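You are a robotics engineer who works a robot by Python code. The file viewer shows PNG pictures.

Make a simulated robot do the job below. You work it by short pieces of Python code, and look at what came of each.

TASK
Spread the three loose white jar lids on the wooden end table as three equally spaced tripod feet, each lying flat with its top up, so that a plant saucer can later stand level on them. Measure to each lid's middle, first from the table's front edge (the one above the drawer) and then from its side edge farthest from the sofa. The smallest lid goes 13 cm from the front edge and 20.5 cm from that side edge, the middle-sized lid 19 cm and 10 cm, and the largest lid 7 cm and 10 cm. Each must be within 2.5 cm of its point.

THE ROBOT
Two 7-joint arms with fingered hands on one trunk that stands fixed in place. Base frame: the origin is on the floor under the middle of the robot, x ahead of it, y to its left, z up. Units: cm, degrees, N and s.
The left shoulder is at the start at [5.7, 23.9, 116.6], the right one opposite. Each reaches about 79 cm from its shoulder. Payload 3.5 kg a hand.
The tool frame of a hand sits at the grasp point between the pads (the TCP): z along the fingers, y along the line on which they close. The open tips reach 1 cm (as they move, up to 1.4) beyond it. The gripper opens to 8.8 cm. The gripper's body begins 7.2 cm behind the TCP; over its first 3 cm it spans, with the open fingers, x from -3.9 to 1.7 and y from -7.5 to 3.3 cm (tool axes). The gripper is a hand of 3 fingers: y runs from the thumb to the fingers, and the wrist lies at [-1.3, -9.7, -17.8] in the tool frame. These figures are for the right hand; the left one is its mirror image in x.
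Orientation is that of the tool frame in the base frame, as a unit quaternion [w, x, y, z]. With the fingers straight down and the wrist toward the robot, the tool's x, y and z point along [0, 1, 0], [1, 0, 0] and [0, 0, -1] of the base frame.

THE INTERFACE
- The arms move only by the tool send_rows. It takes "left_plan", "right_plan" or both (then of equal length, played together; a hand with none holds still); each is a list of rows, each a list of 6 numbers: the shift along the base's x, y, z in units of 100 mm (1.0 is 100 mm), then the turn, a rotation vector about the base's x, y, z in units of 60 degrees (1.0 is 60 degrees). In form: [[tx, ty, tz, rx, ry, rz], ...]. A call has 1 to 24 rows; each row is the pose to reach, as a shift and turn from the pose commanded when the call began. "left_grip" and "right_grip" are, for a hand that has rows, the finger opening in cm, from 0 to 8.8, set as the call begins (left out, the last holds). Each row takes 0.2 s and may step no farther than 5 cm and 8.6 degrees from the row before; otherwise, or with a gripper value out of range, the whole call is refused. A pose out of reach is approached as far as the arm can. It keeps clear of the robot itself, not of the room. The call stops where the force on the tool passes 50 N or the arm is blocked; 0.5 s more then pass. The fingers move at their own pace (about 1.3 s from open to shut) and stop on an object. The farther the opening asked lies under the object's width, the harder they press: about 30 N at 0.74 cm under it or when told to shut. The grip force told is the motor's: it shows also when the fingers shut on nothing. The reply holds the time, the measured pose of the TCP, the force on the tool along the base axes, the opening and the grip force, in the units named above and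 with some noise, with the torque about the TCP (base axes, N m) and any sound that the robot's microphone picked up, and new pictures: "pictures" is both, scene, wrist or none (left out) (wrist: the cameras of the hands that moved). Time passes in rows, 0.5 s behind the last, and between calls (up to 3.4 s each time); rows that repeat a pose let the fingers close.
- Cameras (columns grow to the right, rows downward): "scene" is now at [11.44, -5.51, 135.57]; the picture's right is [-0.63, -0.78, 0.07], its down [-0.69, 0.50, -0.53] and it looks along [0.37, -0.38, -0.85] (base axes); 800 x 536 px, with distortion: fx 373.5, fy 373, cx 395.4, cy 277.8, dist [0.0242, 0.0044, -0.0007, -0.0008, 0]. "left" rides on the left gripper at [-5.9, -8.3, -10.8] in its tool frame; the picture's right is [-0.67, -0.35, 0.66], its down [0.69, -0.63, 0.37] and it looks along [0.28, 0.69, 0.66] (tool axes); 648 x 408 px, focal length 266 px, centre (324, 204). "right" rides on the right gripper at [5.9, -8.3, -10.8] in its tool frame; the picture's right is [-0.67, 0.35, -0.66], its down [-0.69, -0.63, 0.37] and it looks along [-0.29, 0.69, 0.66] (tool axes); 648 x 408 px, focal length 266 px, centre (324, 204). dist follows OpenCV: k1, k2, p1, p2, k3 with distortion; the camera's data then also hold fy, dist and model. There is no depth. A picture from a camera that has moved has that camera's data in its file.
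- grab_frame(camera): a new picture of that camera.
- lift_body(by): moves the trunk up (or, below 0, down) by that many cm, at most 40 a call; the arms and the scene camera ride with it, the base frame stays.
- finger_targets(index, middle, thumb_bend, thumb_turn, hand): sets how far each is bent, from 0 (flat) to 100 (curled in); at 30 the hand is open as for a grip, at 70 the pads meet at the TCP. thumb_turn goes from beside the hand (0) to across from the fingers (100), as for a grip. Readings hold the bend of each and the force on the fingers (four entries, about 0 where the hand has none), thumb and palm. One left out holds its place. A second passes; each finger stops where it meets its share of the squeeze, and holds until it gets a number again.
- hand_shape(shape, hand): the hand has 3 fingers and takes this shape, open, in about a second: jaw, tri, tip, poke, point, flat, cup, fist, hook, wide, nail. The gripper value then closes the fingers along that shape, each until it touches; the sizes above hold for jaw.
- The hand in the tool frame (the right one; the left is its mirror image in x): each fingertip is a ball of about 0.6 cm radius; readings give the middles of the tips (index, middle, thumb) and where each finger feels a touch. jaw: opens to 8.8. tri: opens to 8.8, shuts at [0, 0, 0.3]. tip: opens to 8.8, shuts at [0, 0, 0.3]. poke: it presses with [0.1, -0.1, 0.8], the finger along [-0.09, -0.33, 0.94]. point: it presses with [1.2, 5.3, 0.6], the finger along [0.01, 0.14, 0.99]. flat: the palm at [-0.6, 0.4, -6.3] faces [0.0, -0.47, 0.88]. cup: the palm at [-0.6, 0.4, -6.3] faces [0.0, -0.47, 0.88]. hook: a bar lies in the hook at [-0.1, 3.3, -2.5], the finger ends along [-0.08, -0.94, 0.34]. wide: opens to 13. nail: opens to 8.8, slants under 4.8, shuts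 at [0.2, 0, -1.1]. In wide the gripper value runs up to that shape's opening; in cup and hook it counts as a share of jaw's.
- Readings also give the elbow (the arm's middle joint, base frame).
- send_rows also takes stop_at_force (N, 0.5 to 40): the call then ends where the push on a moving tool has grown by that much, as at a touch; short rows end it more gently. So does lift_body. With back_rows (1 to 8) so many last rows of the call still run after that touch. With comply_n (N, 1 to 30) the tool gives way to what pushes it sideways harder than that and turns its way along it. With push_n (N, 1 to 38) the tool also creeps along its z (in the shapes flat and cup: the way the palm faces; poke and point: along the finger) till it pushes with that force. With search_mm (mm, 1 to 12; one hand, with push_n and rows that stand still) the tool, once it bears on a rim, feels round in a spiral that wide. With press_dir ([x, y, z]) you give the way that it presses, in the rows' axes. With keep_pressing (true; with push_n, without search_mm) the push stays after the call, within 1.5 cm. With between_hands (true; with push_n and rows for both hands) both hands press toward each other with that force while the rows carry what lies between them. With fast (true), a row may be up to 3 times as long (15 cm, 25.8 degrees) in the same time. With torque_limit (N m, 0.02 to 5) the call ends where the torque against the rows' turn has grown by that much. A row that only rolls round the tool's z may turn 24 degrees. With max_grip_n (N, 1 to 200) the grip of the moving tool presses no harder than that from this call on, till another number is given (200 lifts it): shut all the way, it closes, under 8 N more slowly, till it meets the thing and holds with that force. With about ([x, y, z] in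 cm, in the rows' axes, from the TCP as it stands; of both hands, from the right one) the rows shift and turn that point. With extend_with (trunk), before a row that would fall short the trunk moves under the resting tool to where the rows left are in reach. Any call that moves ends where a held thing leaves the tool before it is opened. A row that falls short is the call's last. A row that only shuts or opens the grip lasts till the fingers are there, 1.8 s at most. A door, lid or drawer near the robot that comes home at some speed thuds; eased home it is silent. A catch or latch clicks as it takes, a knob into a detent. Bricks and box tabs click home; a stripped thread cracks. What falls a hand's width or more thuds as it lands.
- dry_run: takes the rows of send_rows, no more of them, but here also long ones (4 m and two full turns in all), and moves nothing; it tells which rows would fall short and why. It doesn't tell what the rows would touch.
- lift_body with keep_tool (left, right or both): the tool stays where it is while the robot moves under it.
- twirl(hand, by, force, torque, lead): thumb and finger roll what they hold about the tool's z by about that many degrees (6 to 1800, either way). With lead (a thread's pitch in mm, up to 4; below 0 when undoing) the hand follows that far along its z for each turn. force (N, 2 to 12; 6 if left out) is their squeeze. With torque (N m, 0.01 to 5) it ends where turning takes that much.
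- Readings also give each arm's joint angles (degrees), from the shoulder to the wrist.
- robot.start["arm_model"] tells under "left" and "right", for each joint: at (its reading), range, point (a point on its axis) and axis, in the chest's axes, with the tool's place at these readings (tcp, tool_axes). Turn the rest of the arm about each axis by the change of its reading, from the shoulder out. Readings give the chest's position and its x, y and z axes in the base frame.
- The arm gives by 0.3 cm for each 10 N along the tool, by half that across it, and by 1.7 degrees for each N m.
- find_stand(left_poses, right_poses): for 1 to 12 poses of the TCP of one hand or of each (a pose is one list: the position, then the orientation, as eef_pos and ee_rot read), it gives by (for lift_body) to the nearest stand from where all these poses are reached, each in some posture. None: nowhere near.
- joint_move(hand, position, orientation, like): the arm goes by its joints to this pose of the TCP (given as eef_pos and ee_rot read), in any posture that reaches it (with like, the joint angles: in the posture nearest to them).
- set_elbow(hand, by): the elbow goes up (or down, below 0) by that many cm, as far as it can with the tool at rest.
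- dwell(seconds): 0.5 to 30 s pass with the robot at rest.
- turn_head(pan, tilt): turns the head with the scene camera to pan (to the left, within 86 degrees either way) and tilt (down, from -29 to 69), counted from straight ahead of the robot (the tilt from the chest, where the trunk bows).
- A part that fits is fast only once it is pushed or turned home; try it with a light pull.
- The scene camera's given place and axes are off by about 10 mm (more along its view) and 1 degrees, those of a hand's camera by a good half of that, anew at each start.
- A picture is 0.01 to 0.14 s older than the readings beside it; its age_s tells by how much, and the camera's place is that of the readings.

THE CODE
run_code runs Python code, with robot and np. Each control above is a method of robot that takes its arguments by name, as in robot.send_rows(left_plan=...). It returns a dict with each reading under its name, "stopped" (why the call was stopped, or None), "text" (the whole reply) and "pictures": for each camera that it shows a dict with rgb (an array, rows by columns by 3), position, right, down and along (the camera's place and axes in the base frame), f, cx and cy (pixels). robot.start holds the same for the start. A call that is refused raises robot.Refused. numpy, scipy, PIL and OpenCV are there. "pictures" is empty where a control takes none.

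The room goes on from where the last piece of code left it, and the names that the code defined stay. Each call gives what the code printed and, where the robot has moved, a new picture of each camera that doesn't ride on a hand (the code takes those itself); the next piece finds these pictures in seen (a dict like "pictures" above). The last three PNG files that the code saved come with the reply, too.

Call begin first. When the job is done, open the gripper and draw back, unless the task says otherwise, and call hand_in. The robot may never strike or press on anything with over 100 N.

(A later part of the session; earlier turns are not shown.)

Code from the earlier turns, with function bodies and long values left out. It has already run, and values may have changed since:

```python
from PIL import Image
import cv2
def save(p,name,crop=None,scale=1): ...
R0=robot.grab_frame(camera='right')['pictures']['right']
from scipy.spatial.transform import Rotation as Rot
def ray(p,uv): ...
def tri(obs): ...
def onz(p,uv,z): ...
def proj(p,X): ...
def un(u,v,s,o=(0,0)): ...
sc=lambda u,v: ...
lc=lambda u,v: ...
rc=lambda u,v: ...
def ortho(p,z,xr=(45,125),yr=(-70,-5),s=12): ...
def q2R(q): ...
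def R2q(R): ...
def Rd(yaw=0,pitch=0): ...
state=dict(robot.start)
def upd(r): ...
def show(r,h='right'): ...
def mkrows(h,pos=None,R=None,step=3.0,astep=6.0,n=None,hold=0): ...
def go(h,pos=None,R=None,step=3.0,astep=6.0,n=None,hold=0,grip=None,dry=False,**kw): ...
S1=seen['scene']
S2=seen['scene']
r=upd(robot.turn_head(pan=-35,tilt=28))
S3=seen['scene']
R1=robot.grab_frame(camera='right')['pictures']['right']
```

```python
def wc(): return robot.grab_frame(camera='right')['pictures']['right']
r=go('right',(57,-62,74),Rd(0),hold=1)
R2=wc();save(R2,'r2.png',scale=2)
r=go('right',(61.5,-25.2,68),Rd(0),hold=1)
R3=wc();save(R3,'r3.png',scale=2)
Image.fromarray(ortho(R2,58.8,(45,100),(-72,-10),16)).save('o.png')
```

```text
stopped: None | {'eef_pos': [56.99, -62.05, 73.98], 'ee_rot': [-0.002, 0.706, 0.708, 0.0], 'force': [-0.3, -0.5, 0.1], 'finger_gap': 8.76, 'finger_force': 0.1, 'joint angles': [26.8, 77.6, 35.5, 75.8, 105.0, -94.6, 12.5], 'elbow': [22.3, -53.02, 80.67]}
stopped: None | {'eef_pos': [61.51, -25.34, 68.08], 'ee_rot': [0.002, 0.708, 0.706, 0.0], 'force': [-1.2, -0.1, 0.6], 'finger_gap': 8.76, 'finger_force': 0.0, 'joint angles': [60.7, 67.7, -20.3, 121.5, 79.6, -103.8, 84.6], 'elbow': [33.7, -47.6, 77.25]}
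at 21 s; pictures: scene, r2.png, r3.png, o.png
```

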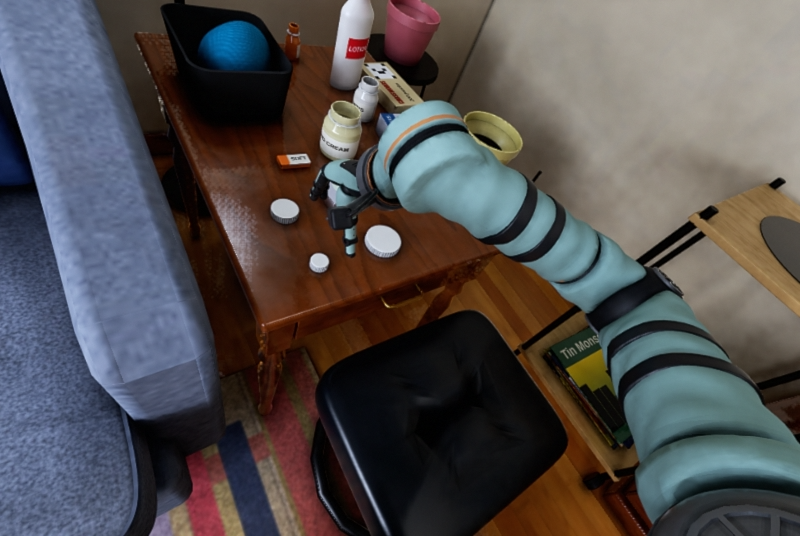

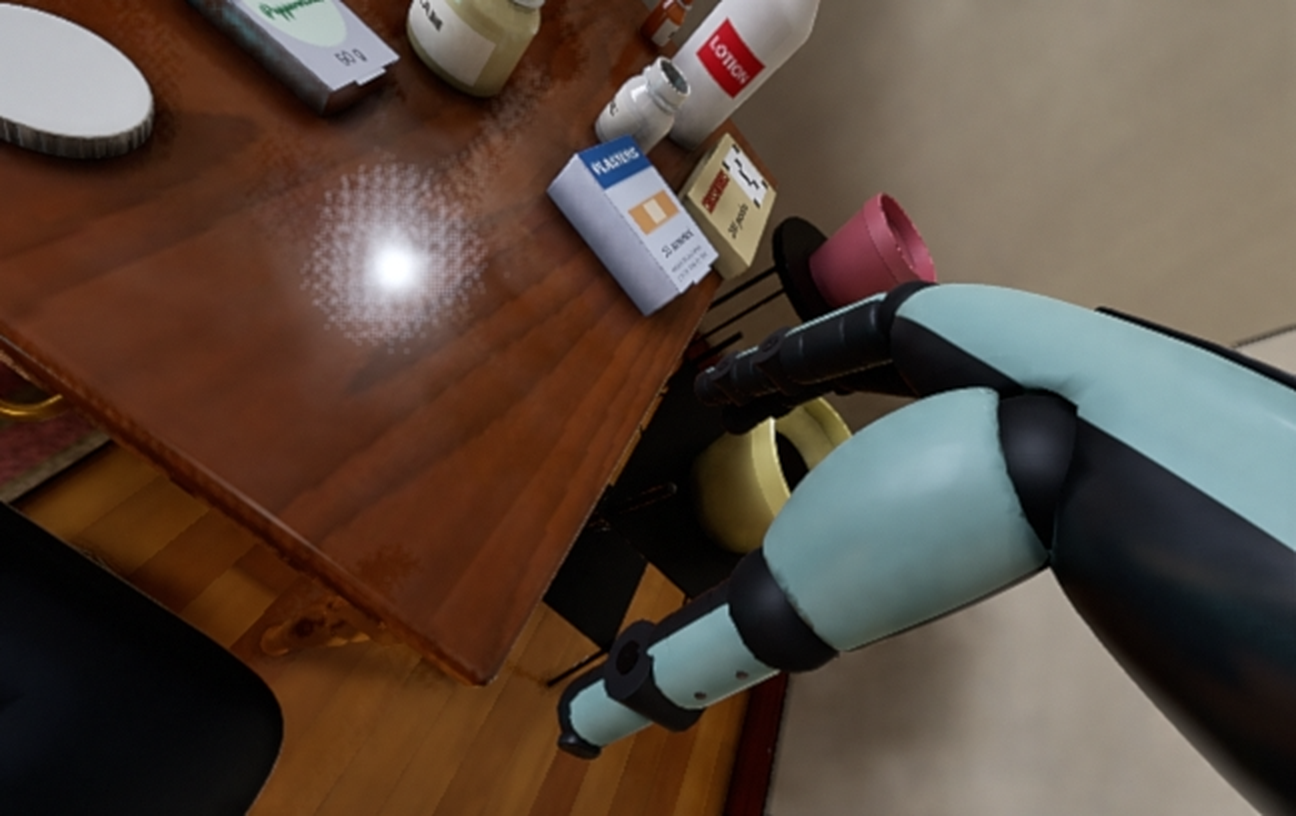

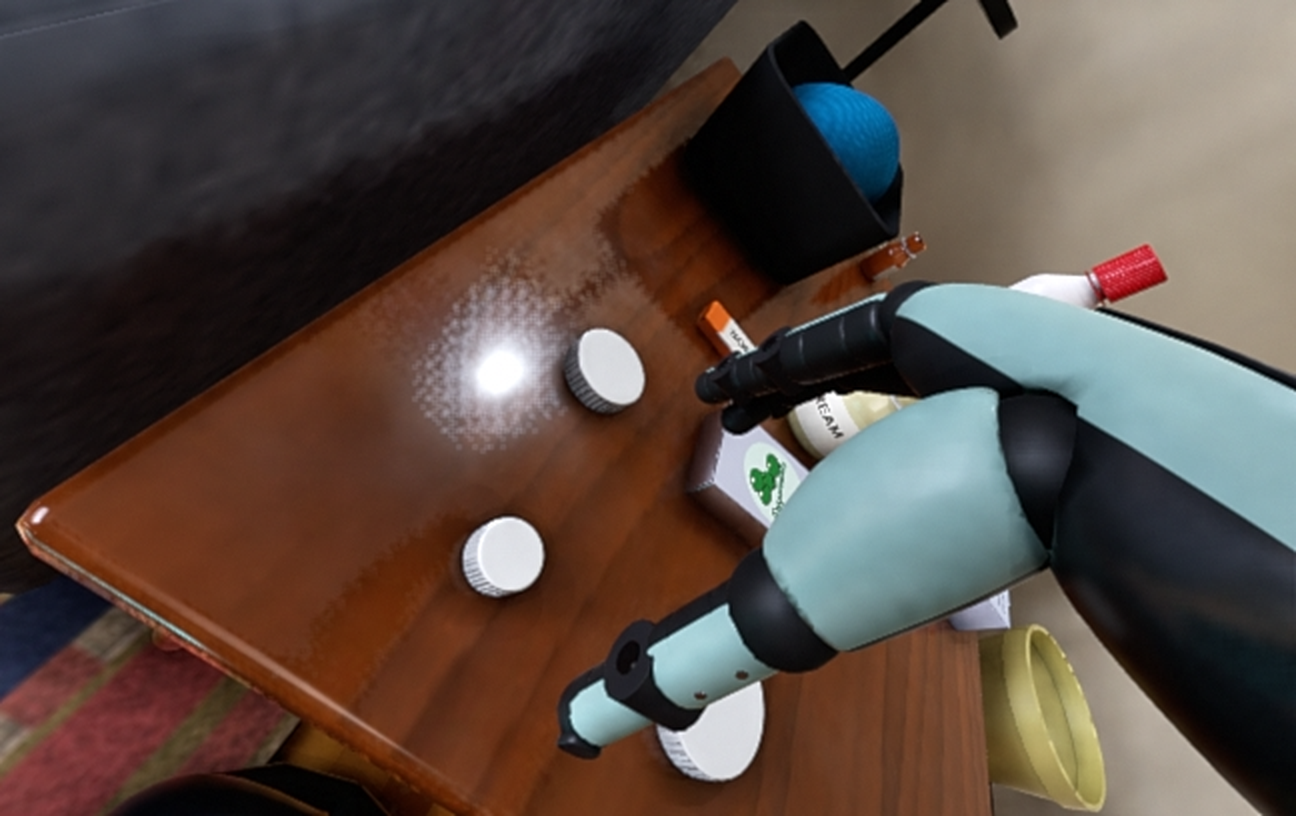

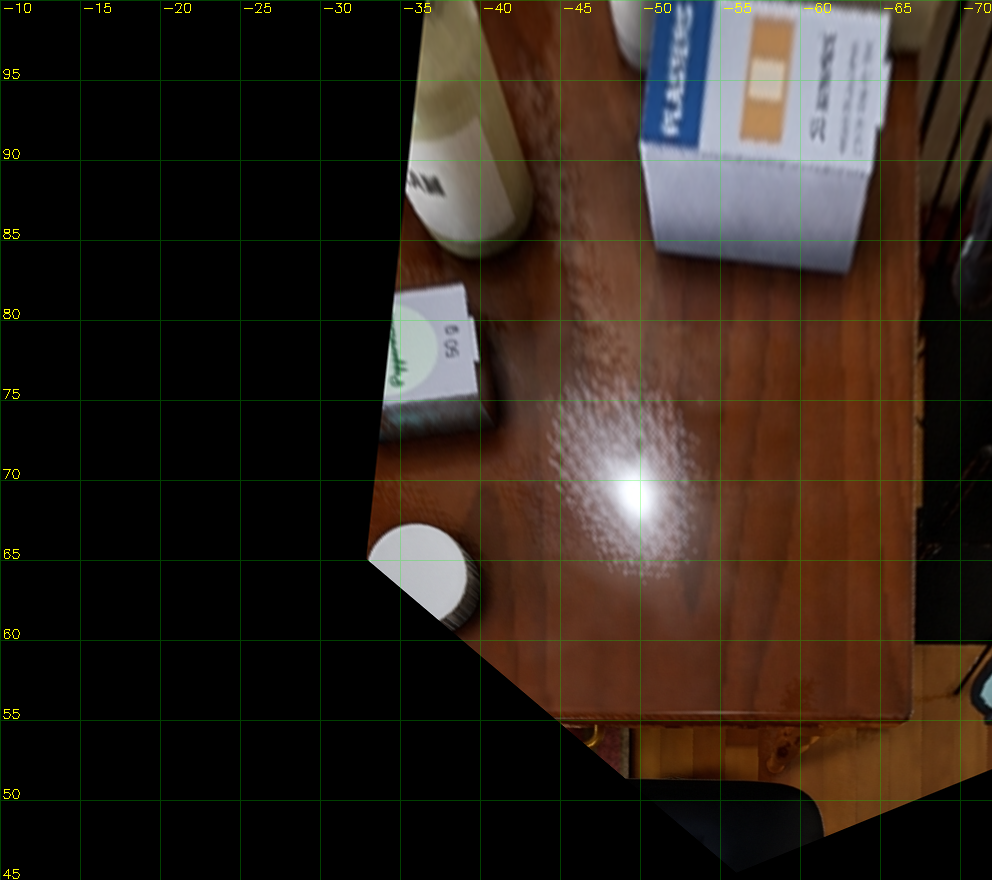

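```python
w=lambda P,u,v:(P,un(u,v,2))
s3=lambda u,v:(S3,un(u,v,3,(200,60)))
print('small',tri([w(R0,517,163),w(R1,296,298),w(R3,510,554)]),tri([w(R1,296,298),w(R3,510,554),s3(357,607)]))
print('mid',tri([w(R0,576,116),w(R1,427,201),w(R3,612,367)]),tri([w(R1,427,201),w(R3,612,367),s3(253,452)]))
print('large',tri([w(R0,632,280),w(R1,492,452)]),tri([w(R1,492,452),s3(547,543)]))
print('FR',tri([w(R2,487,682),s3(962,546),sc(915,556)]))
print('FL',tri([w(R3,20,525),w(R0,322,80),s3(185,815)]))
p=np.array(state['right_eef_pos']);R=q2R(state['right_ee_rot'])
tips=p+R.apply(np.array(state['right_fingertips']))
print(proj(R3,tips)*2+.5)
im=cv2.resize(np.asarray(R3['rgb']).astype(np.uint8),None,fx=4,fy=4,interpolation=cv2.INTER_CUBIC)
im=np.clip((im/255.)**0.6*255,0,255).astype(np.uint8)
for t,uv in zip(tips,proj(R3,tips)):
    rad=0.6/((t-R3['position'])@R3['along'])*266*4
    cv2.circle(im,tuple(int(round(x)) for x in uv*4+1.5),int(rad),(255,0,0),1)
Image.fromarray(im[600:1600,800:1800]).save('r.png')
```

```text
small (array([ 61.99, -25.31,  60.29]), [0.01, 0.13, 0.12]) (array([ 62.05, -25.27,  60.21]), [0.12, 0.15, 0.07])
mid (array([ 73.06, -24.46,  60.36]), [0.05, 0.11, 0.12]) (array([ 73.14, -24.39,  60.2 ]), [0.16, 0.1, 0.14])
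large (array([ 62.9 , -37.45,  60.3 ]), [0.03, 0.03]) (array([ 63.71, -37.64,  58.96]), [0.0, 0.0])
FR (array([ 55.83, -67.11,  57.59]), [0.38, 0.12, 0.28])
FL (array([ 55.36, -14.55,  58.17]), [0.12, 0.15, 0.07])
[[681.84669877 393.05604342]
 [706.44634624 421.86109517]
 [553.46070659 697.23149122]]
at 21 s; pictures: r.png
```

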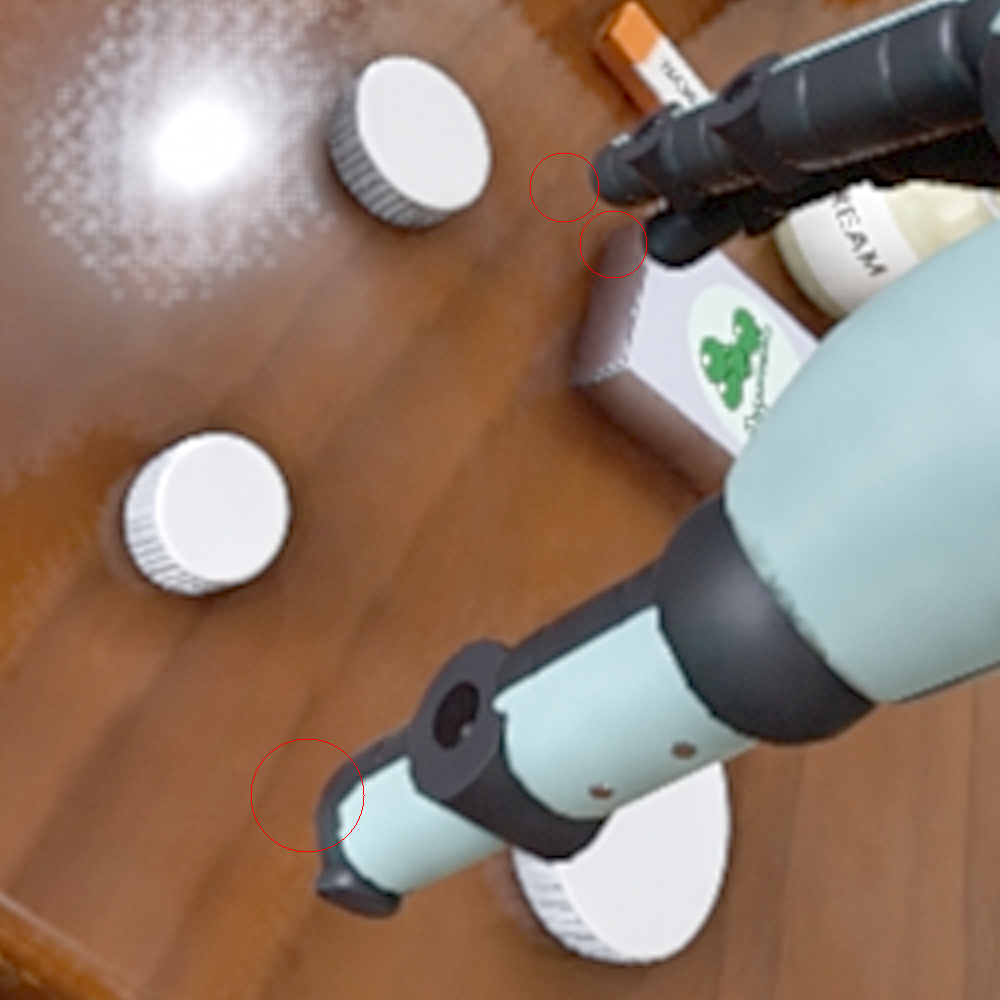

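```python
views=[R0,R1,R3]
for p,R in [((61,-29,70),Rd(-40)),((59,-33,70),Rd(-65)),((63,-33,71),Rd(0)),((63,-27,71),Rd(35))]:
    t=go('right',p,R,dry=True)['text']
    if 'every row' not in t: continue
    r=go('right',p,R,hold=2)
    views.append(wc())
Image.fromarray(np.vstack([np.hstack([views[-4]['rgb'],views[-3]['rgb']]),np.hstack([views[-2]['rgb'],views[-1]['rgb']])]).astype(np.uint8)).save('m.png')
```

```text
every row is in reach
right fingertips at the last pose, as now bent (base frame): [[65.0, -31.7, 69.8], [64.2, -32.9, 69.7], [57.1, -25.7, 69.8]]
stopped: None | {'eef_pos': [61.05, -29.04, 70.05], 'ee_rot': [-0.001, 0.907, 0.422, -0.002], 'force': [0.4, 0.6, -0.5], 'finger_gap': 8.76, 'finger_force': 0.1, 'joint angles': [74.7, 72.1, -35.1, 120.3, 96.2, -135.2, 142.3], 'elbow': [36.37, -47.15, 82.02]}
every row is in reach
right fingertips at the last pose, as now bent (base frame): [[61.4, -37.1, 69.7], [60.2, -37.8, 69.6], [56.8, -28.4, 69.8]]
stopped: None | {'eef_pos': [58.77, -32.96, 70.0], 'ee_rot': [0.001, 0.976, 0.217, 0.002], 'force': [1.0, -0.9, -0.4], 'finger_gap': 8.76, 'finger_force': 0.1, 'joint angles': [92.7, 82.4, -59.3, 119.5, 111.8, -138.2, 173.1], 'elbow': [36.33, -47.97, 88.2]}
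every row is in reach
right fingertips at the last pose, as now bent (base frame): [[68.1, -32.4, 70.7], [68.2, -33.8, 70.6], [58.2, -32.9, 70.8]]
stopped: None | {'eef_pos': [63.25, -33.06, 70.9], 'ee_rot': [0.001, 0.707, 0.708, -0.003], 'force': [-0.6, 0.1, -0.1], 'finger_gap': 8.76, 'finger_force': 0.1, 'joint angles': [67.4, 91.6, -32.8, 114.6, 86.7, -75.9, 69.8], 'elbow': [29.92, -51.51, 88.17]}
every row is in reach
right fingertips at the last pose, as now bent (base frame): [[66.6, -23.7, 70.8], [67.5, -24.8, 70.7], [58.8, -29.7, 70.9]]
stopped: None | {'eef_pos': [62.91, -27.05, 71.13], 'ee_rot': [-0.002, 0.463, 0.886, 0.002], 'force': [-0.5, -1.1, 0.2], 'finger_gap': 8.76, 'finger_force': 0.1, 'joint angles': [68.7, 84.7, -29.9, 109.9, 103.2, -70.1, 27.4], 'elbow': [32.14, -50.1, 85.26]}
at 30 s; pictures: scene, m.png
```

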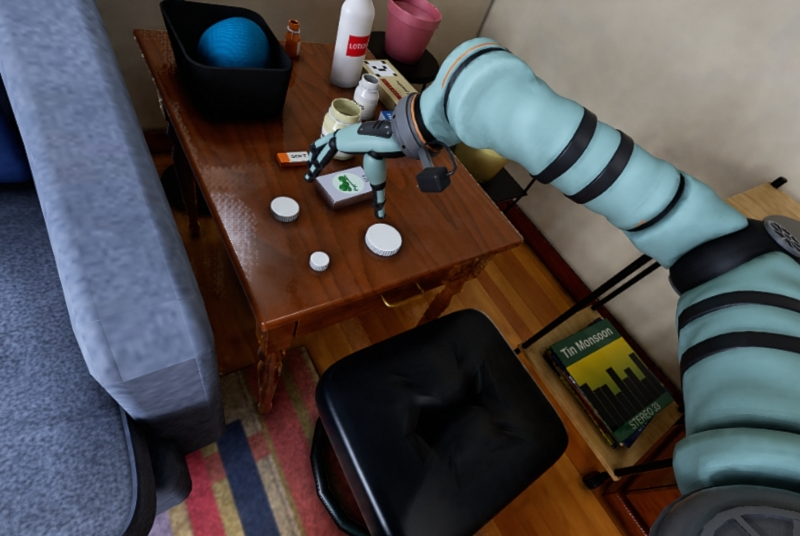

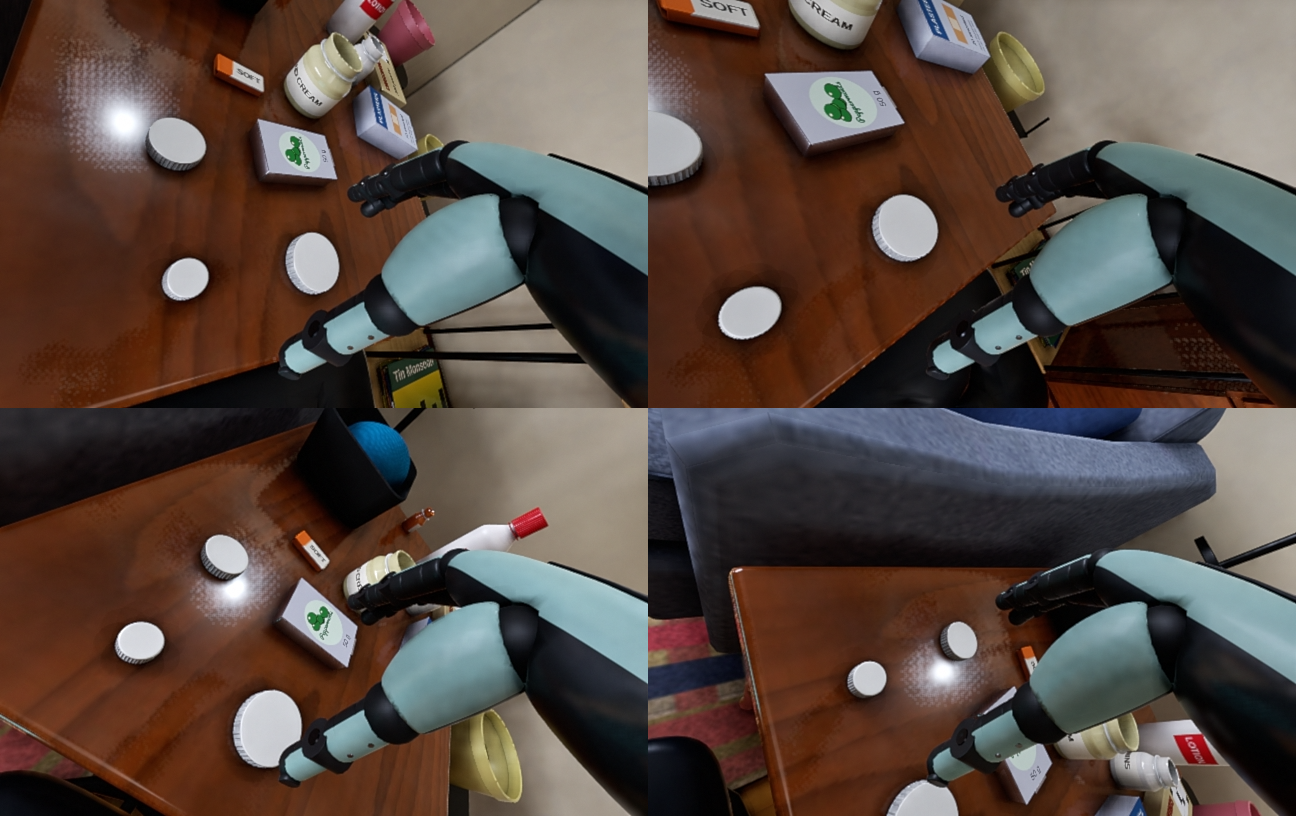

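```python
from scipy.optimize import least_squares
from scipy.ndimage import map_coordinates
def patch(p,c,z,half=4.5,s=24):
    g=np.arange(-half,half,1/s)
    X,Y=np.meshgrid(c[0]-g,c[1]-g,indexing='ij')
    uv=proj(p,np.stack([X.ravel(),Y.ravel(),np.full(X.size,z)],1)).astype(np.float32)
    return np.ascontiguousarray(cv2.remap(np.asarray(p['rgb']).astype(np.uint8),uv[:,0].reshape(X.shape),uv[:,1].reshape(X.shape),cv2.INTER_CUBIC))
def fitlid(p,c,z,rad,half=4.5,s=24):
    im=patch(p,c,z,half,s)
    g=cv2.GaussianBlur(im.astype(float).min(2),(0,0),1.0)
    cc=np.array([half*s,half*s]);rr=rad*s
    ang=np.linspace(0,2*np.pi,90,endpoint=False)
    for it in range(4):
        top=np.median(g[int(cc[0])-8:int(cc[0])+8,int(cc[1])-8:int(cc[1])+8])
        P=[];W=[]
        rs=np.arange(rr*0.3,rr*1.7,0.25)
        for a in ang:
            pr=map_coordinates(g,[cc[0]+rs*np.cos(a),cc[1]+rs*np.sin(a)],order=1)
            i=np.argmax(pr<top*0.90)
            if i>0:P.append([cc[0]+rs[i]*np.cos(a),cc[1]+rs[i]*np.sin(a)])
        P=np.array(P)
        if len(P)<10: return None,None,im
        f=least_squares(lambda x:np.linalg.norm(P-x[:2],axis=1)-x[2],np.r_[cc,rr],loss='cauchy',f_scale=0.7)
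        cc=f.x[:2];rr=f.x[2]
    cv2.circle(im,(int(round(cc[1]*16)),int(round(cc[0]*16))),int(rr*16),(255,0,0),1,cv2.LINE_AA,4)
    return np.array([c[0]-(cc[0]/s-half),c[1]-(cc[1]/s-half),z]),rr/s,im
lid0={'s':((62.0,-25.3),1.4),'m':((73.0,-24.45),2.1),'l':((62.9,-37.45),3.0)}
tiles=[];obs={}
for k,(c,rad) in lid0.items():
    row=[]
    for i,v in enumerate(views):
        try: X,rr,im=fitlid(v,c,60.3,rad)
        except Exception as e: X=None;im=np.zeros((216,216,3),np.uint8)
        row.append(im)
        if X is not None:
            obs[k,i]=proj(v,X)[0];print(k,i,X.round(2),round(rr,2))
    tiles.append(np.hstack(row))
Image.fromarray(np.vstack(tiles)).save('m.png')
```

```text
s 0 [ 62.3  -25.37  60.3 ] 1.3
s 1 [ 62.18 -25.29  60.3 ] 1.31
s 2 [ 61.89 -25.23  60.3 ] 1.34
s 3 [ 61.53 -25.1   60.3 ] 1.33
s 4 [ 61.69 -24.97  60.3 ] 1.32
s 5 [ 61.9  -25.27  60.3 ] 1.31
s 6 [ 62.09 -25.26  60.3 ] 1.32
m 0 [ 73.47 -24.48  60.3 ] 2.06
m 1 [ 73.35 -24.38  60.3 ] 2.08
m 2 [ 73.05 -24.38  60.3 ] 2.07
m 3 [ 72.63 -24.24  60.3 ] 2.07
m 4 [ 71.98 -24.1   60.3 ] 1.99
m 5 [ 73.03 -24.38  60.3 ] 2.07
m 6 [ 73.26 -24.39  60.3 ] 2.07
l 0 [ 63.19 -37.46  60.3 ] 2.94
l 1 [ 63.07 -37.38  60.3 ] 2.96
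l 2 [ 62.95 -37.13  60.3 ] 3.33
l 3 [ 62.44 -37.17  60.3 ] 2.98
l 4 [ 62.55 -37.07  60.3 ] 2.99
l 5 [ 62.76 -37.3   60.3 ] 2.96
at 30 s; pictures: m.png
```

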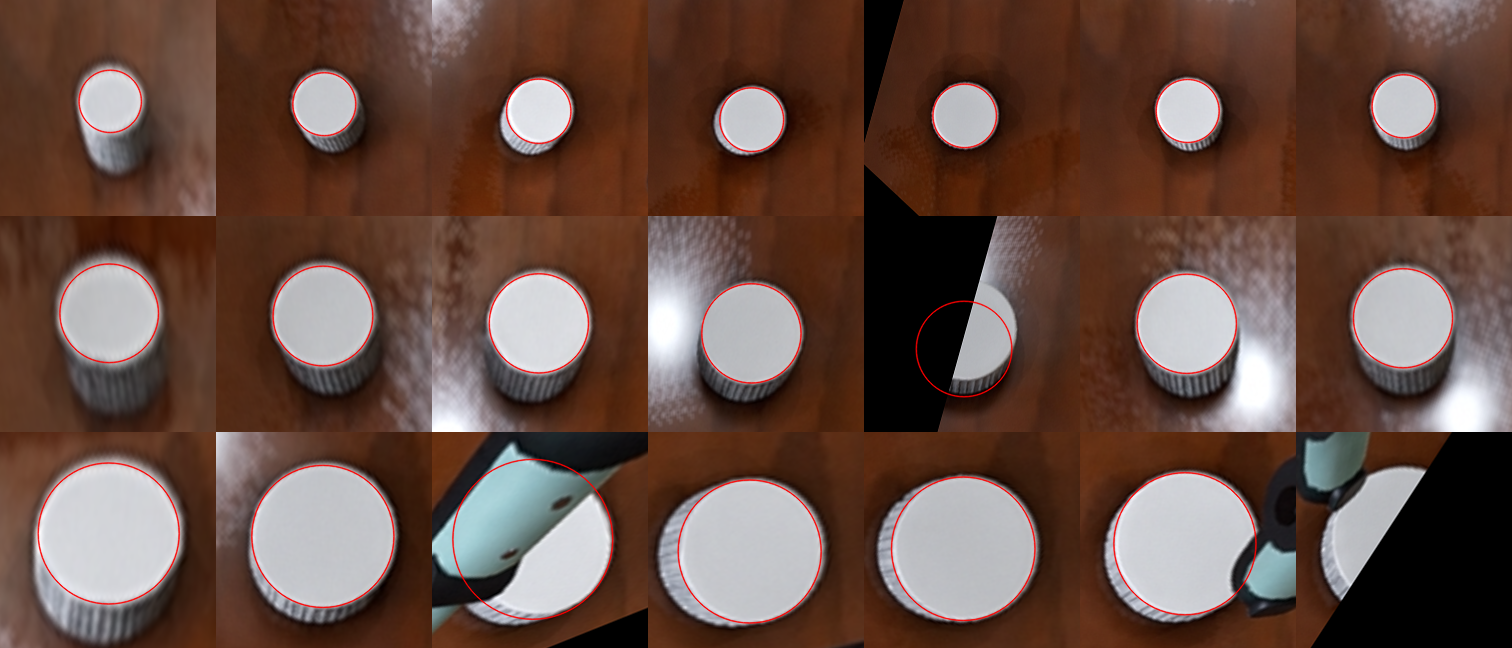

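```python
obs.pop(('m',4),None);obs.pop(('l',2),None)
def corr(p,x):
    M=np.stack([p['right'],p['down'],p['along']],1)
    M2=M@Rot.from_rotvec(x[3:6],degrees=True).as_matrix()
    q=dict(p);q['position']=np.array(p['position'])+M@x[:3]
    q['right'],q['down'],q['along']=M2.T
    return q
keys=['s','m','l']
def res(x):
    out=[]
    for (k,i),uv in obs.items():
        j=keys.index(k)
        out+=list((proj(corr(views[i],x[:6]),x[6+3*j:9+3*j])[0]-uv)/1.0)
    out+=list(x[:3]/0.6)+list(x[3:6]/0.6)
    return np.array(out)
x0=np.r_[np.zeros(6),62,-25.3,60.3,73,-24.4,60.3,62.9,-37.4,60.3]
f=least_squares(res,x0)
print(f.x.round(2));print(f.fun.round(1));print(np.sqrt(np.diag(np.linalg.inv(f.jac.T@f.jac))).round(2))
CX=f.x[:6]
print(proj(corr(R3,CX),tips)*2+.5)
```

```text
[-7.000e-02 -4.000e-01  1.000e-02 -3.000e-02 -5.200e-01 -4.500e-01
  6.197e+01 -2.488e+01  6.030e+01  7.297e+01 -2.391e+01  6.032e+01
  6.291e+01 -3.689e+01  6.037e+01]
[ 0.4  0.2 -0.9  0.8  0.   0.8  0.1 -1.9  0.2  1.1  0.2 -0.3  0.2 -0.3
  0.6 -0.2 -0.7  0.5 -0.   0.7  0.2 -0.9 -0.1 -0.1 -0.3 -0.2  0.6  0.2
 -0.8  0.6  0.3 -1.   0.1  0.7  0.1 -0.4 -0.1 -0.7  0.  -0.1 -0.9 -0.7]
[0.41 0.25 0.41 0.24 0.3  0.26 0.06 0.05 0.62 0.16 0.07 0.63 0.07 0.09
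 0.63]
[[688.76615387 404.96069905]
 [713.14250412 433.66520699]
 [559.17451374 715.34438535]]
at 30 s; pictures: none, as the robot has not moved
```

```python
r=go('right',(65,-48,68),Rd(0),grip=5.0,hold=2)
r=go('right',(65,-48,62),Rd(0),hold=2)
print(state['right_fingertips'])
R4=wc()
r=go('right',(65,-48,58.0),Rd(0),step=0.2,stop_at_force=3)
print(r['text'])
R5=wc();save(R5,'r.png',scale=2)
```

```text
stopped: None | {'eef_pos': [65.11, -47.89, 67.76], 'ee_rot': [0.002, 0.708, 0.707, -0.002], 'force': [-1.3, 0.5, 0.3], 'finger_gap': 5.21, 'finger_force': 0.1, 'joint angles': [51.3, 97.5, -27.2, 91.5, 98.2, -53.2, 32.2], 'elbow': [26.53, -52.61, 88.94]}
stopped: None | {'eef_pos': [64.93, -47.86, 62.25], 'ee_rot': [0.0, 0.708, 0.706, 0.002], 'force': [0.1, -0.3, 0.6], 'finger_gap': 5.21, 'finger_force': 0.0, 'joint angles': [48.1, 92.2, -28.9, 89.9, 90.8, -47.4, 32.0], 'elbow': [27.12, -52.4, 86.31]}
[[0.49, 3.02, 0.44], [-0.95, 3.13, 0.28], [0.04, -3.21, 0.36]]
stopped: stopped in row 19 (right hand): the force on the tool changed by as much as was asked; the commanded pose now lies on the row's line, as far along as the tool got | {'eef_pos': [64.91, -48.03, 58.96], 'ee_rot': [-0.001, 0.704, 0.71, 0.002], 'force': [0.9, -0.8, 0.3], 'finger_gap': 3.8, 'finger_force': 8.4, 'joint angles': [47.1, 88.4, -29.9, 87.2, 88.0, -44.8, 29.4], 'elbow': [27.32, -52.28, 83.74]}
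t: 37.5
left_eef_pos: [55.05, 18.06, 75.85]
left_ee_rot: [-0.004, 0.707, 0.707, -0.006]
left_force: [-0.2, 0.3, 0.4]
left_wrist_torque: [-0.01, 0.0, 0.0]
left_finger_gap: 8.75
left_finger_force: 0.0
left_shape: jaw
left_bend: [30.0, 30.0, 30.0, 97.0]
left_finger forces: [0.1, 0.0, 0.0, 0.0, 0.0, 0.0]
left_fingertips: [[-0.51, 4.83, 0.13], [0.87, 4.97, 0.24], [-0.03, -5.01, 0.05]]
left_joint angles: [108.3, 83.7, -62.9, 136.5, 97.2, -100.5, 112.4]
left_elbow: [36.87, 46.89, 92.7]
right_eef_pos: [64.91, -48.03, 58.96]
right_ee_rot: [-0.001, 0.704, 0.71, 0.002]
right_force: [0.9, -0.8, 0.3]
right_wrist_torque: [0.01, -0.01, 0.03]
right_finger_gap: 3.8
right_finger_force: 8.4
right_shape: jaw
right_bend: [55.0, 52.0, 55.0, 100.0]
right_finger forces: [0.1, 0.0, 0.1, 0.1, 0.0, 0.0]
right_fingertips: [[0.49, 2.28, 0.37], [-0.99, 2.72, 0.24], [0.08, -1.99, 0.1]]
right_joint angles: [47.1, 88.4, -29.9, 87.2, 88.0, -44.8, 29.4]
right_elbow: [27.32, -52.28, 83.74]
right joints allow a turn about the tool's z of: [100.0, -80.0]
trunk travel left (down, up): [-0.2, 45.2]
chest position: [12.75, -0.07, 89.37]
chest axes: [[0.8582, 0.0004, -0.5134], [0.0, 1.0, 0.0008], [0.5134, -0.0007, 0.8582]]
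head pan, tilt: [-35.0, 28.1]
stopped in row 19 (right hand): the force on the tool changed by as much as was asked; the commanded pose now lies on the row's line, as far along as the tool got
at 38 s; pictures: scene, r.png
```

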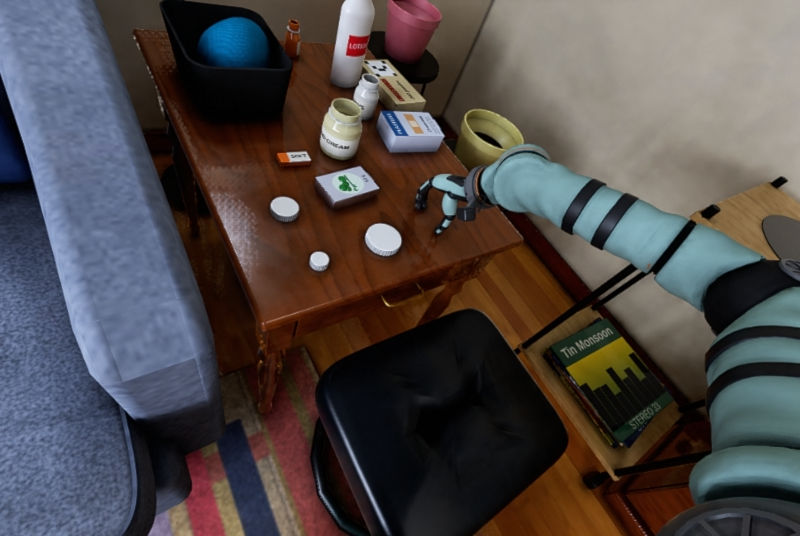

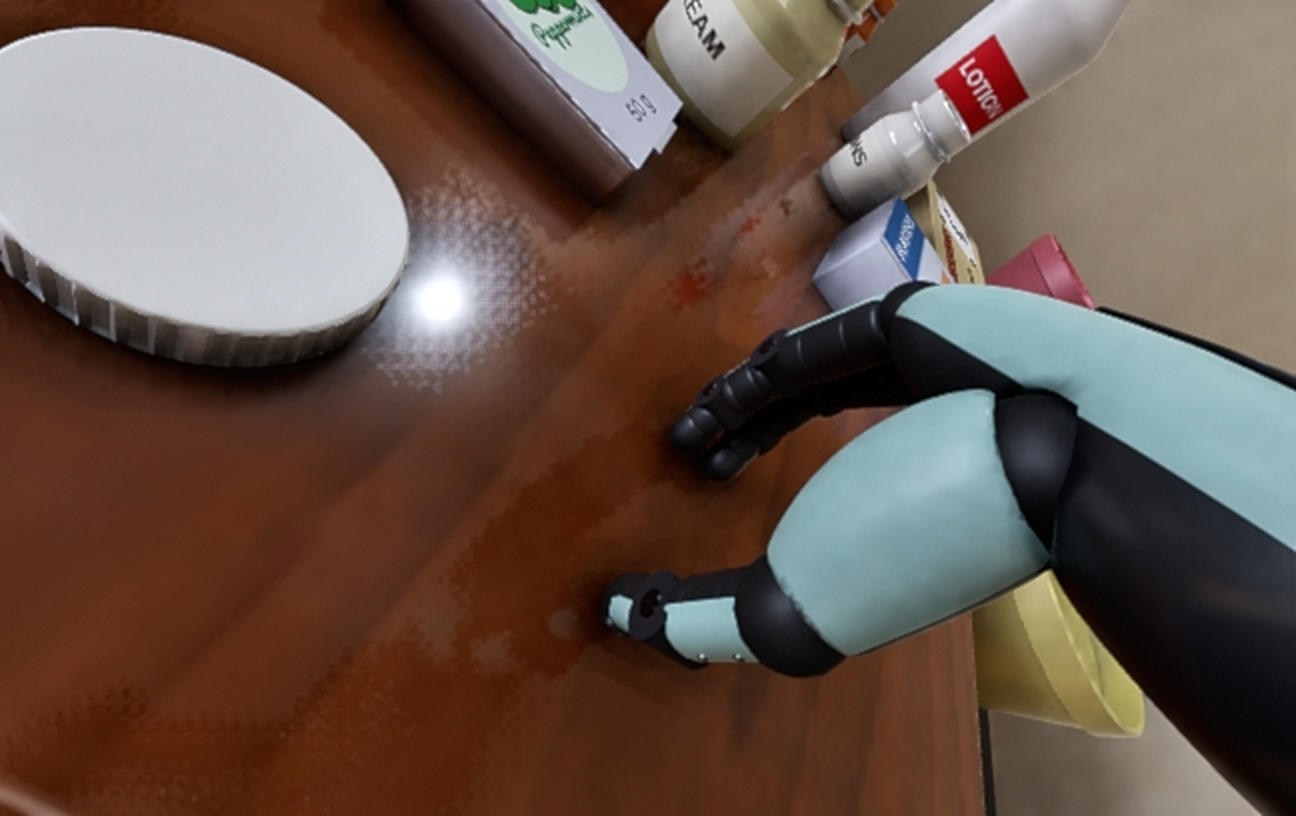

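```python
r=go('right',(65,-48,66),Rd(0),grip=6.0,hold=1)
print(state['right_fingertips'])
# lid height: bottom rim in view R0/R1
def res2(x):
    return np.r_[res(x),(x[[8,11,14]]-59.5)/0.15]
f=least_squares(res2,f.x);print(f.x.round(2),np.abs(f.fun).max());CX=f.x[:6]
LID={k:f.x[6+3*j:9+3*j] for j,k in enumerate(keys)}
print(proj(corr(R3,CX),tips)*2+.5)
Image.fromarray(ortho(corr(R2,CX),58.0,(50,90),(-72,-30),22)).save('o.png')
Image.fromarray(ortho(corr(R3,CX),58.0,(50,90),(-72,-10),18)).save('o2.png')
r=go('right',(LID['s'][0],LID['s'][1],66),Rd(0),hold=1)
r=go('right',(LID['s'][0],LID['s'][1],62),Rd(0),step=1.5,hold=2)
R6=wc();save(R6,'r.png',scale=2)
print(fitlid(corr(R6,CX),LID['s'],59.5,1.35)[:2],state['right_fingertips'])
```

```text
stopped: None | {'eef_pos': [65.04, -48.04, 66.21], 'ee_rot': [0.0, 0.708, 0.707, -0.003], 'force': [-0.3, 0.3, 0.3], 'finger_gap': 5.67, 'finger_force': 0.0, 'joint angles': [50.0, 95.9, -27.2, 90.9, 96.4, -52.0, 31.8], 'elbow': [26.94, -52.73, 88.49]}
[[0.51, 3.5, 0.3], [-0.88, 3.57, 0.32], [-0.01, -3.65, 0.19]]
[ -0.56  -0.13   0.53  -0.09  -0.57  -0.44  61.97 -24.88  59.5   72.99
 -23.92  59.51  62.92 -36.91  59.54] 1.9752175499666578
[[705.4000203  396.24687537]
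 [730.01765516 426.02342976]
 [579.99437593 716.47038975]]
stopped: None | {'eef_pos': [61.92, -24.89, 65.81], 'ee_rot': [0.001, 0.708, 0.706, 0.001], 'force': [-0.3, 1.0, 0.6], 'finger_gap': 5.67, 'finger_force': 0.1, 'joint angles': [69.0, 76.6, -37.5, 120.8, 74.8, -88.8, 87.3], 'elbow': [34.01, -48.72, 81.43]}
stopped: None | {'eef_pos': [62.14, -24.77, 62.08], 'ee_rot': [0.001, 0.708, 0.706, 0.001], 'force': [0.5, -0.4, -0.7], 'finger_gap': 5.67, 'finger_force': 0.0, 'joint angles': [65.2, 73.5, -39.2, 118.7, 67.6, -85.0, 86.3], 'elbow': [33.47, -48.42, 79.44]}
(array([ 62.14959814, -24.94646833,  59.5       ]), np.float64(1.3183226311600145)) [[0.51, 3.5, 0.3], [-0.88, 3.57, 0.32], [-0.01, -3.65, 0.19]]
at 43 s; pictures: scene, o.png, o2.png, r.png
```

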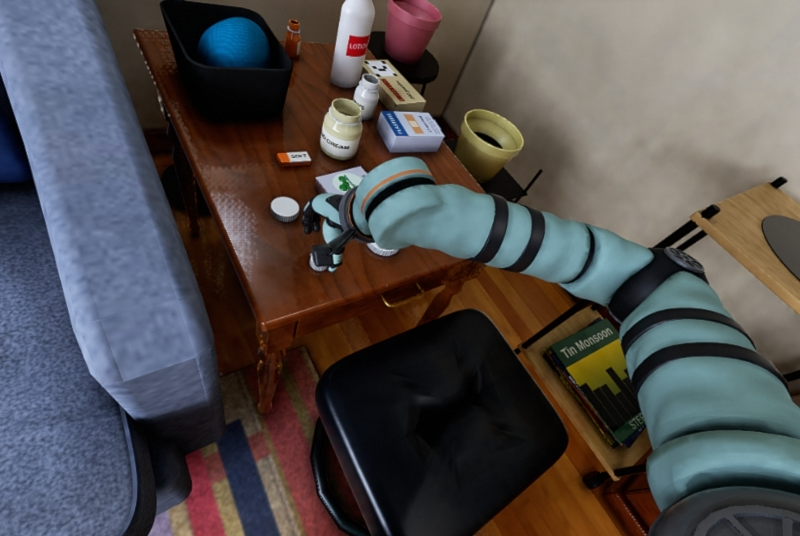

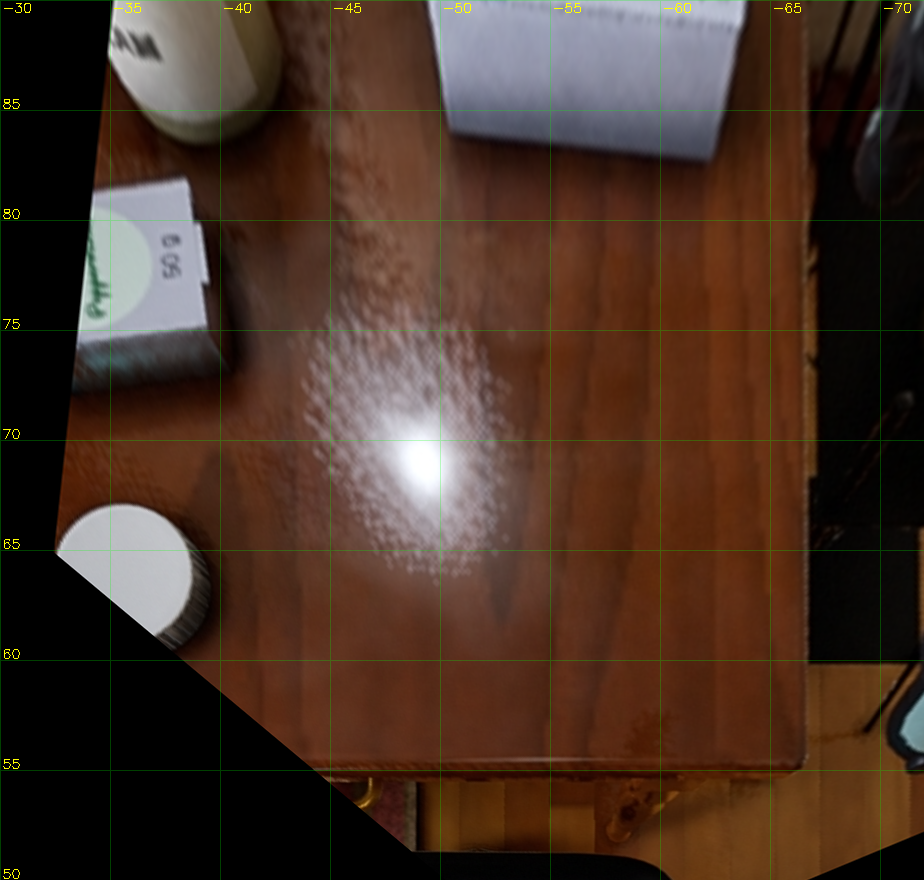

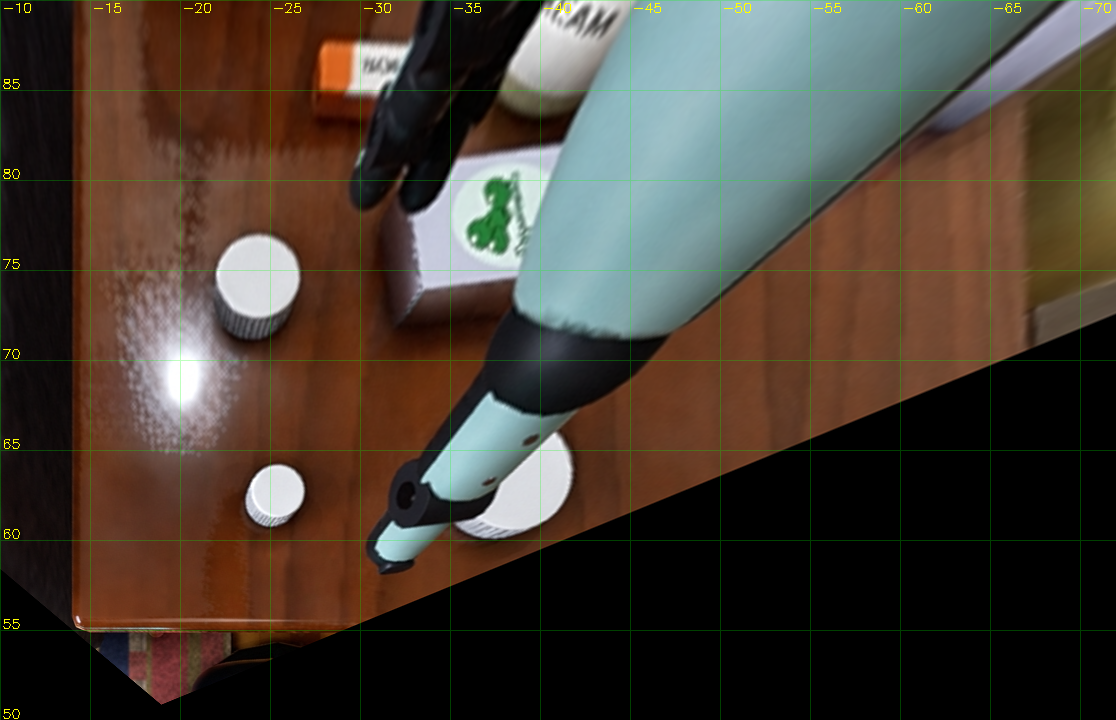

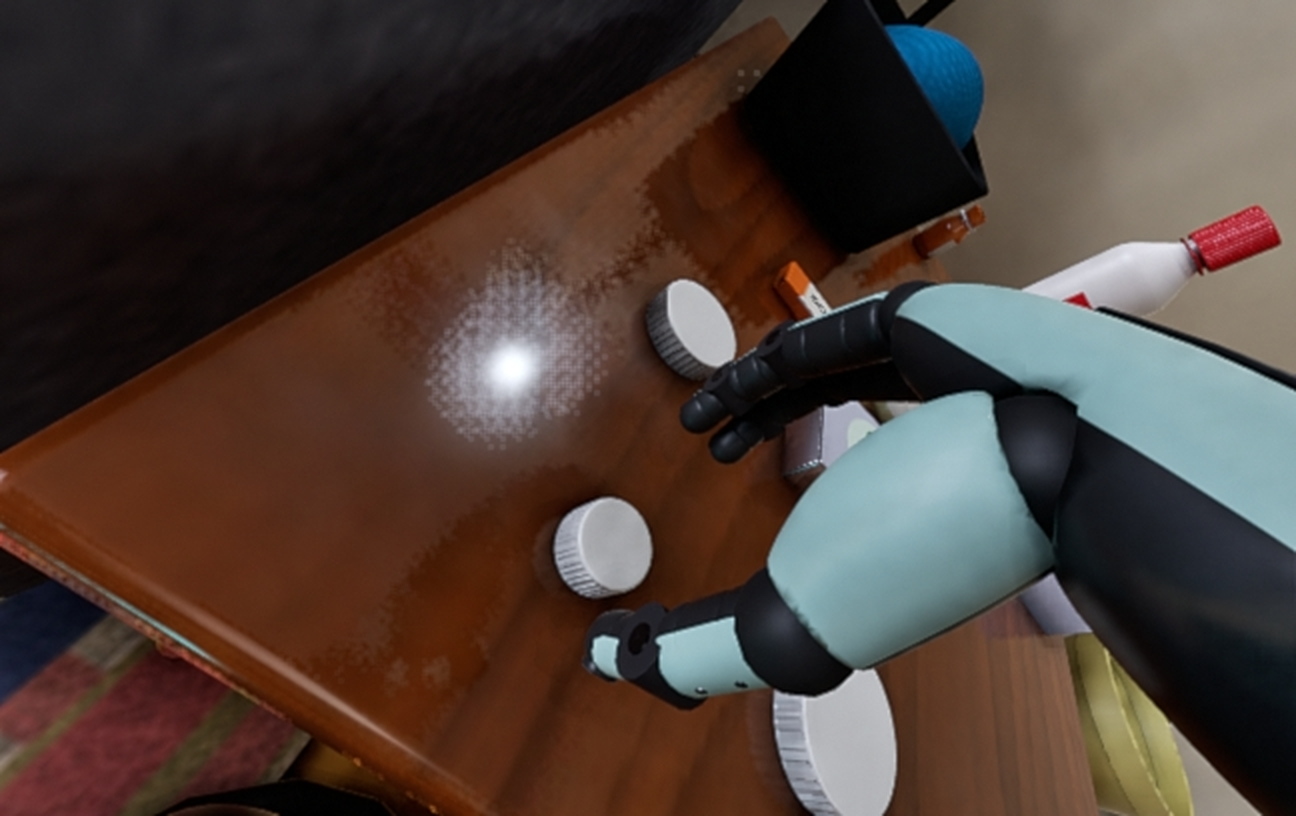

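```python
TG={'s':np.array([68.0,-46.2]),'m':np.array([74.0,-56.7]),'l':np.array([62.0,-56.7])}
r=go('right',(62.05,-24.8,59.3),Rd(0),step=0.4,hold=2,stop_at_force=4)
print(state['right_fingertips'])
R7=wc();save(R7,'r.png',scale=2)
```

```text
stopped: None | {'eef_pos': [61.89, -24.76, 59.15], 'ee_rot': [0.0, 0.704, 0.71, 0.0], 'force': [-0.5, 1.3, -1.0], 'finger_gap': 5.67, 'finger_force': 0.1, 'joint angles': [62.1, 71.7, -40.2, 117.1, 62.5, -81.5, 84.8], 'elbow': [33.59, -47.95, 77.69]}
[[0.51, 3.5, 0.3], [-0.88, 3.57, 0.32], [-0.01, -3.65, 0.19]]
at 45 s; pictures: scene, r.png
```

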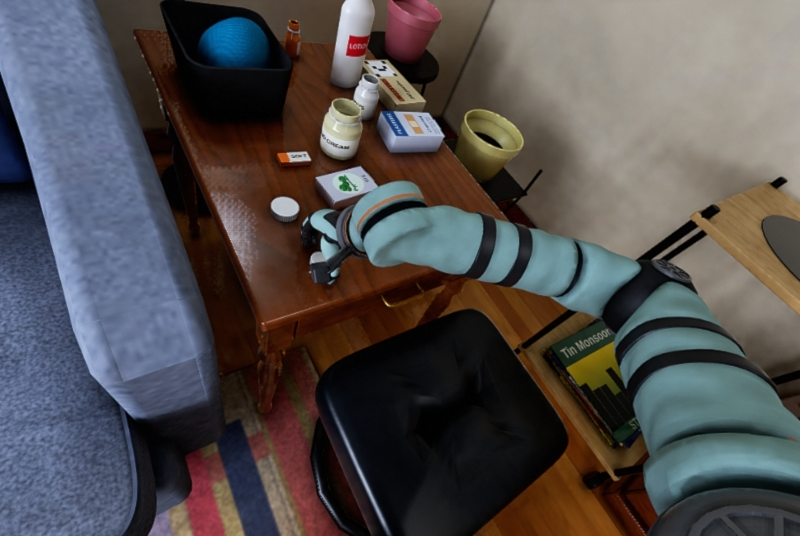

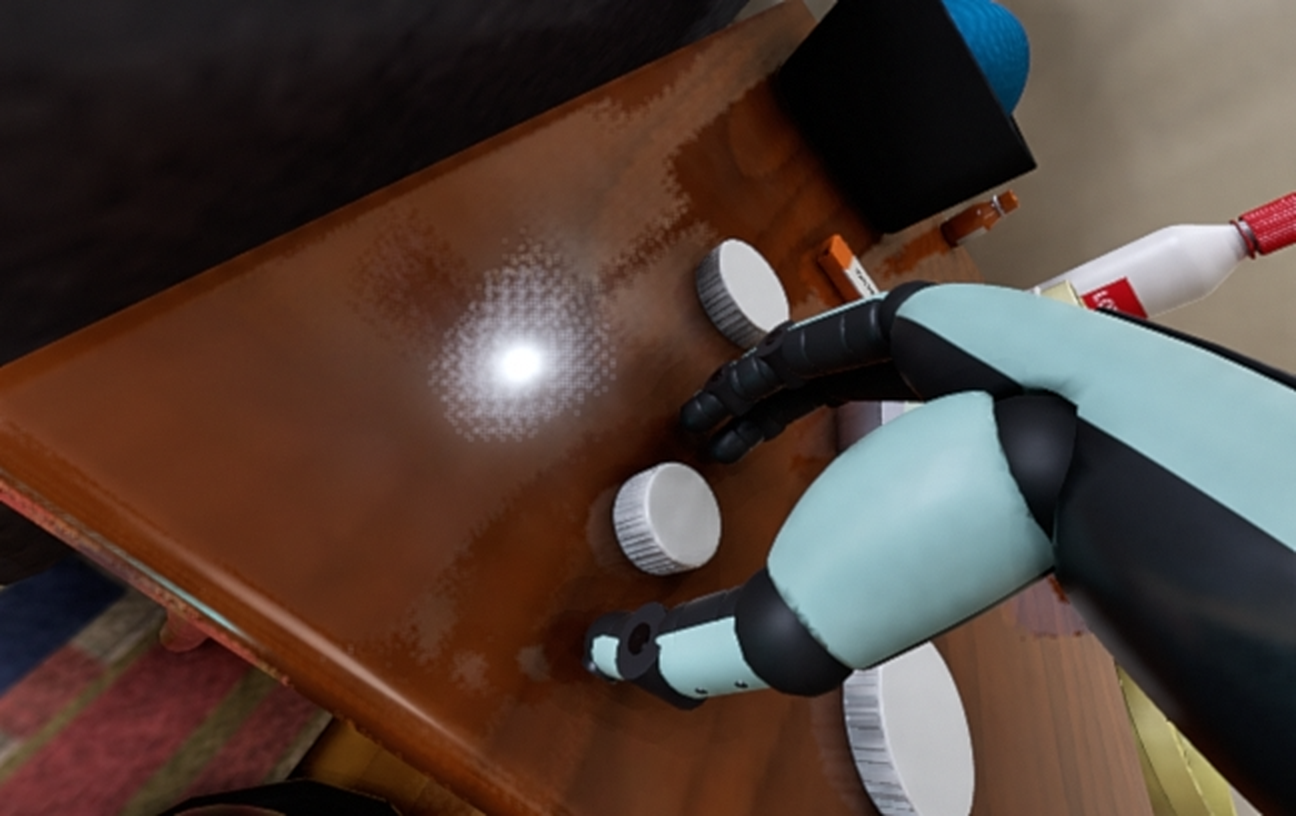

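```python
def grip(g,n=8,**kw):
    r=upd(robot.send_rows(right_plan=[[0]*6]*n,right_grip=g,**kw));show(r);print(r['right_fingertips'],r['right_finger forces'],[l for l in r['text'].split('\n') if 'touch' in l or 'sound' in l]);return r
r=grip(0,n=10,max_grip_n=8)
R8=wc();save(R8,'r.png',(230,170,460,370),4)
```

```text
stopped: None | {'eef_pos': [61.9, -24.75, 59.15], 'ee_rot': [0.0, 0.704, 0.71, 0.0], 'force': [0.5, 0.2, 0.1], 'finger_gap': 2.11, 'finger_force': 7.7, 'joint angles': [62.1, 71.7, -40.2, 117.2, 62.5, -81.5, 84.8], 'elbow': [33.59, -47.95, 77.69]}
[[0.49, 1.35, 0.32], [-0.94, 1.56, 0.29], [-0.07, -1.76, 0.21]] [4.1, 2.8, 0.1, 0.0, 6.6, 0.0] ['right_touch: [[0.42, 1.16, 0.28], [-0.71, 1.13, 0.39], [0.09, -1.41, 0.21]]']
at 49 s; pictures: scene, r.png
```

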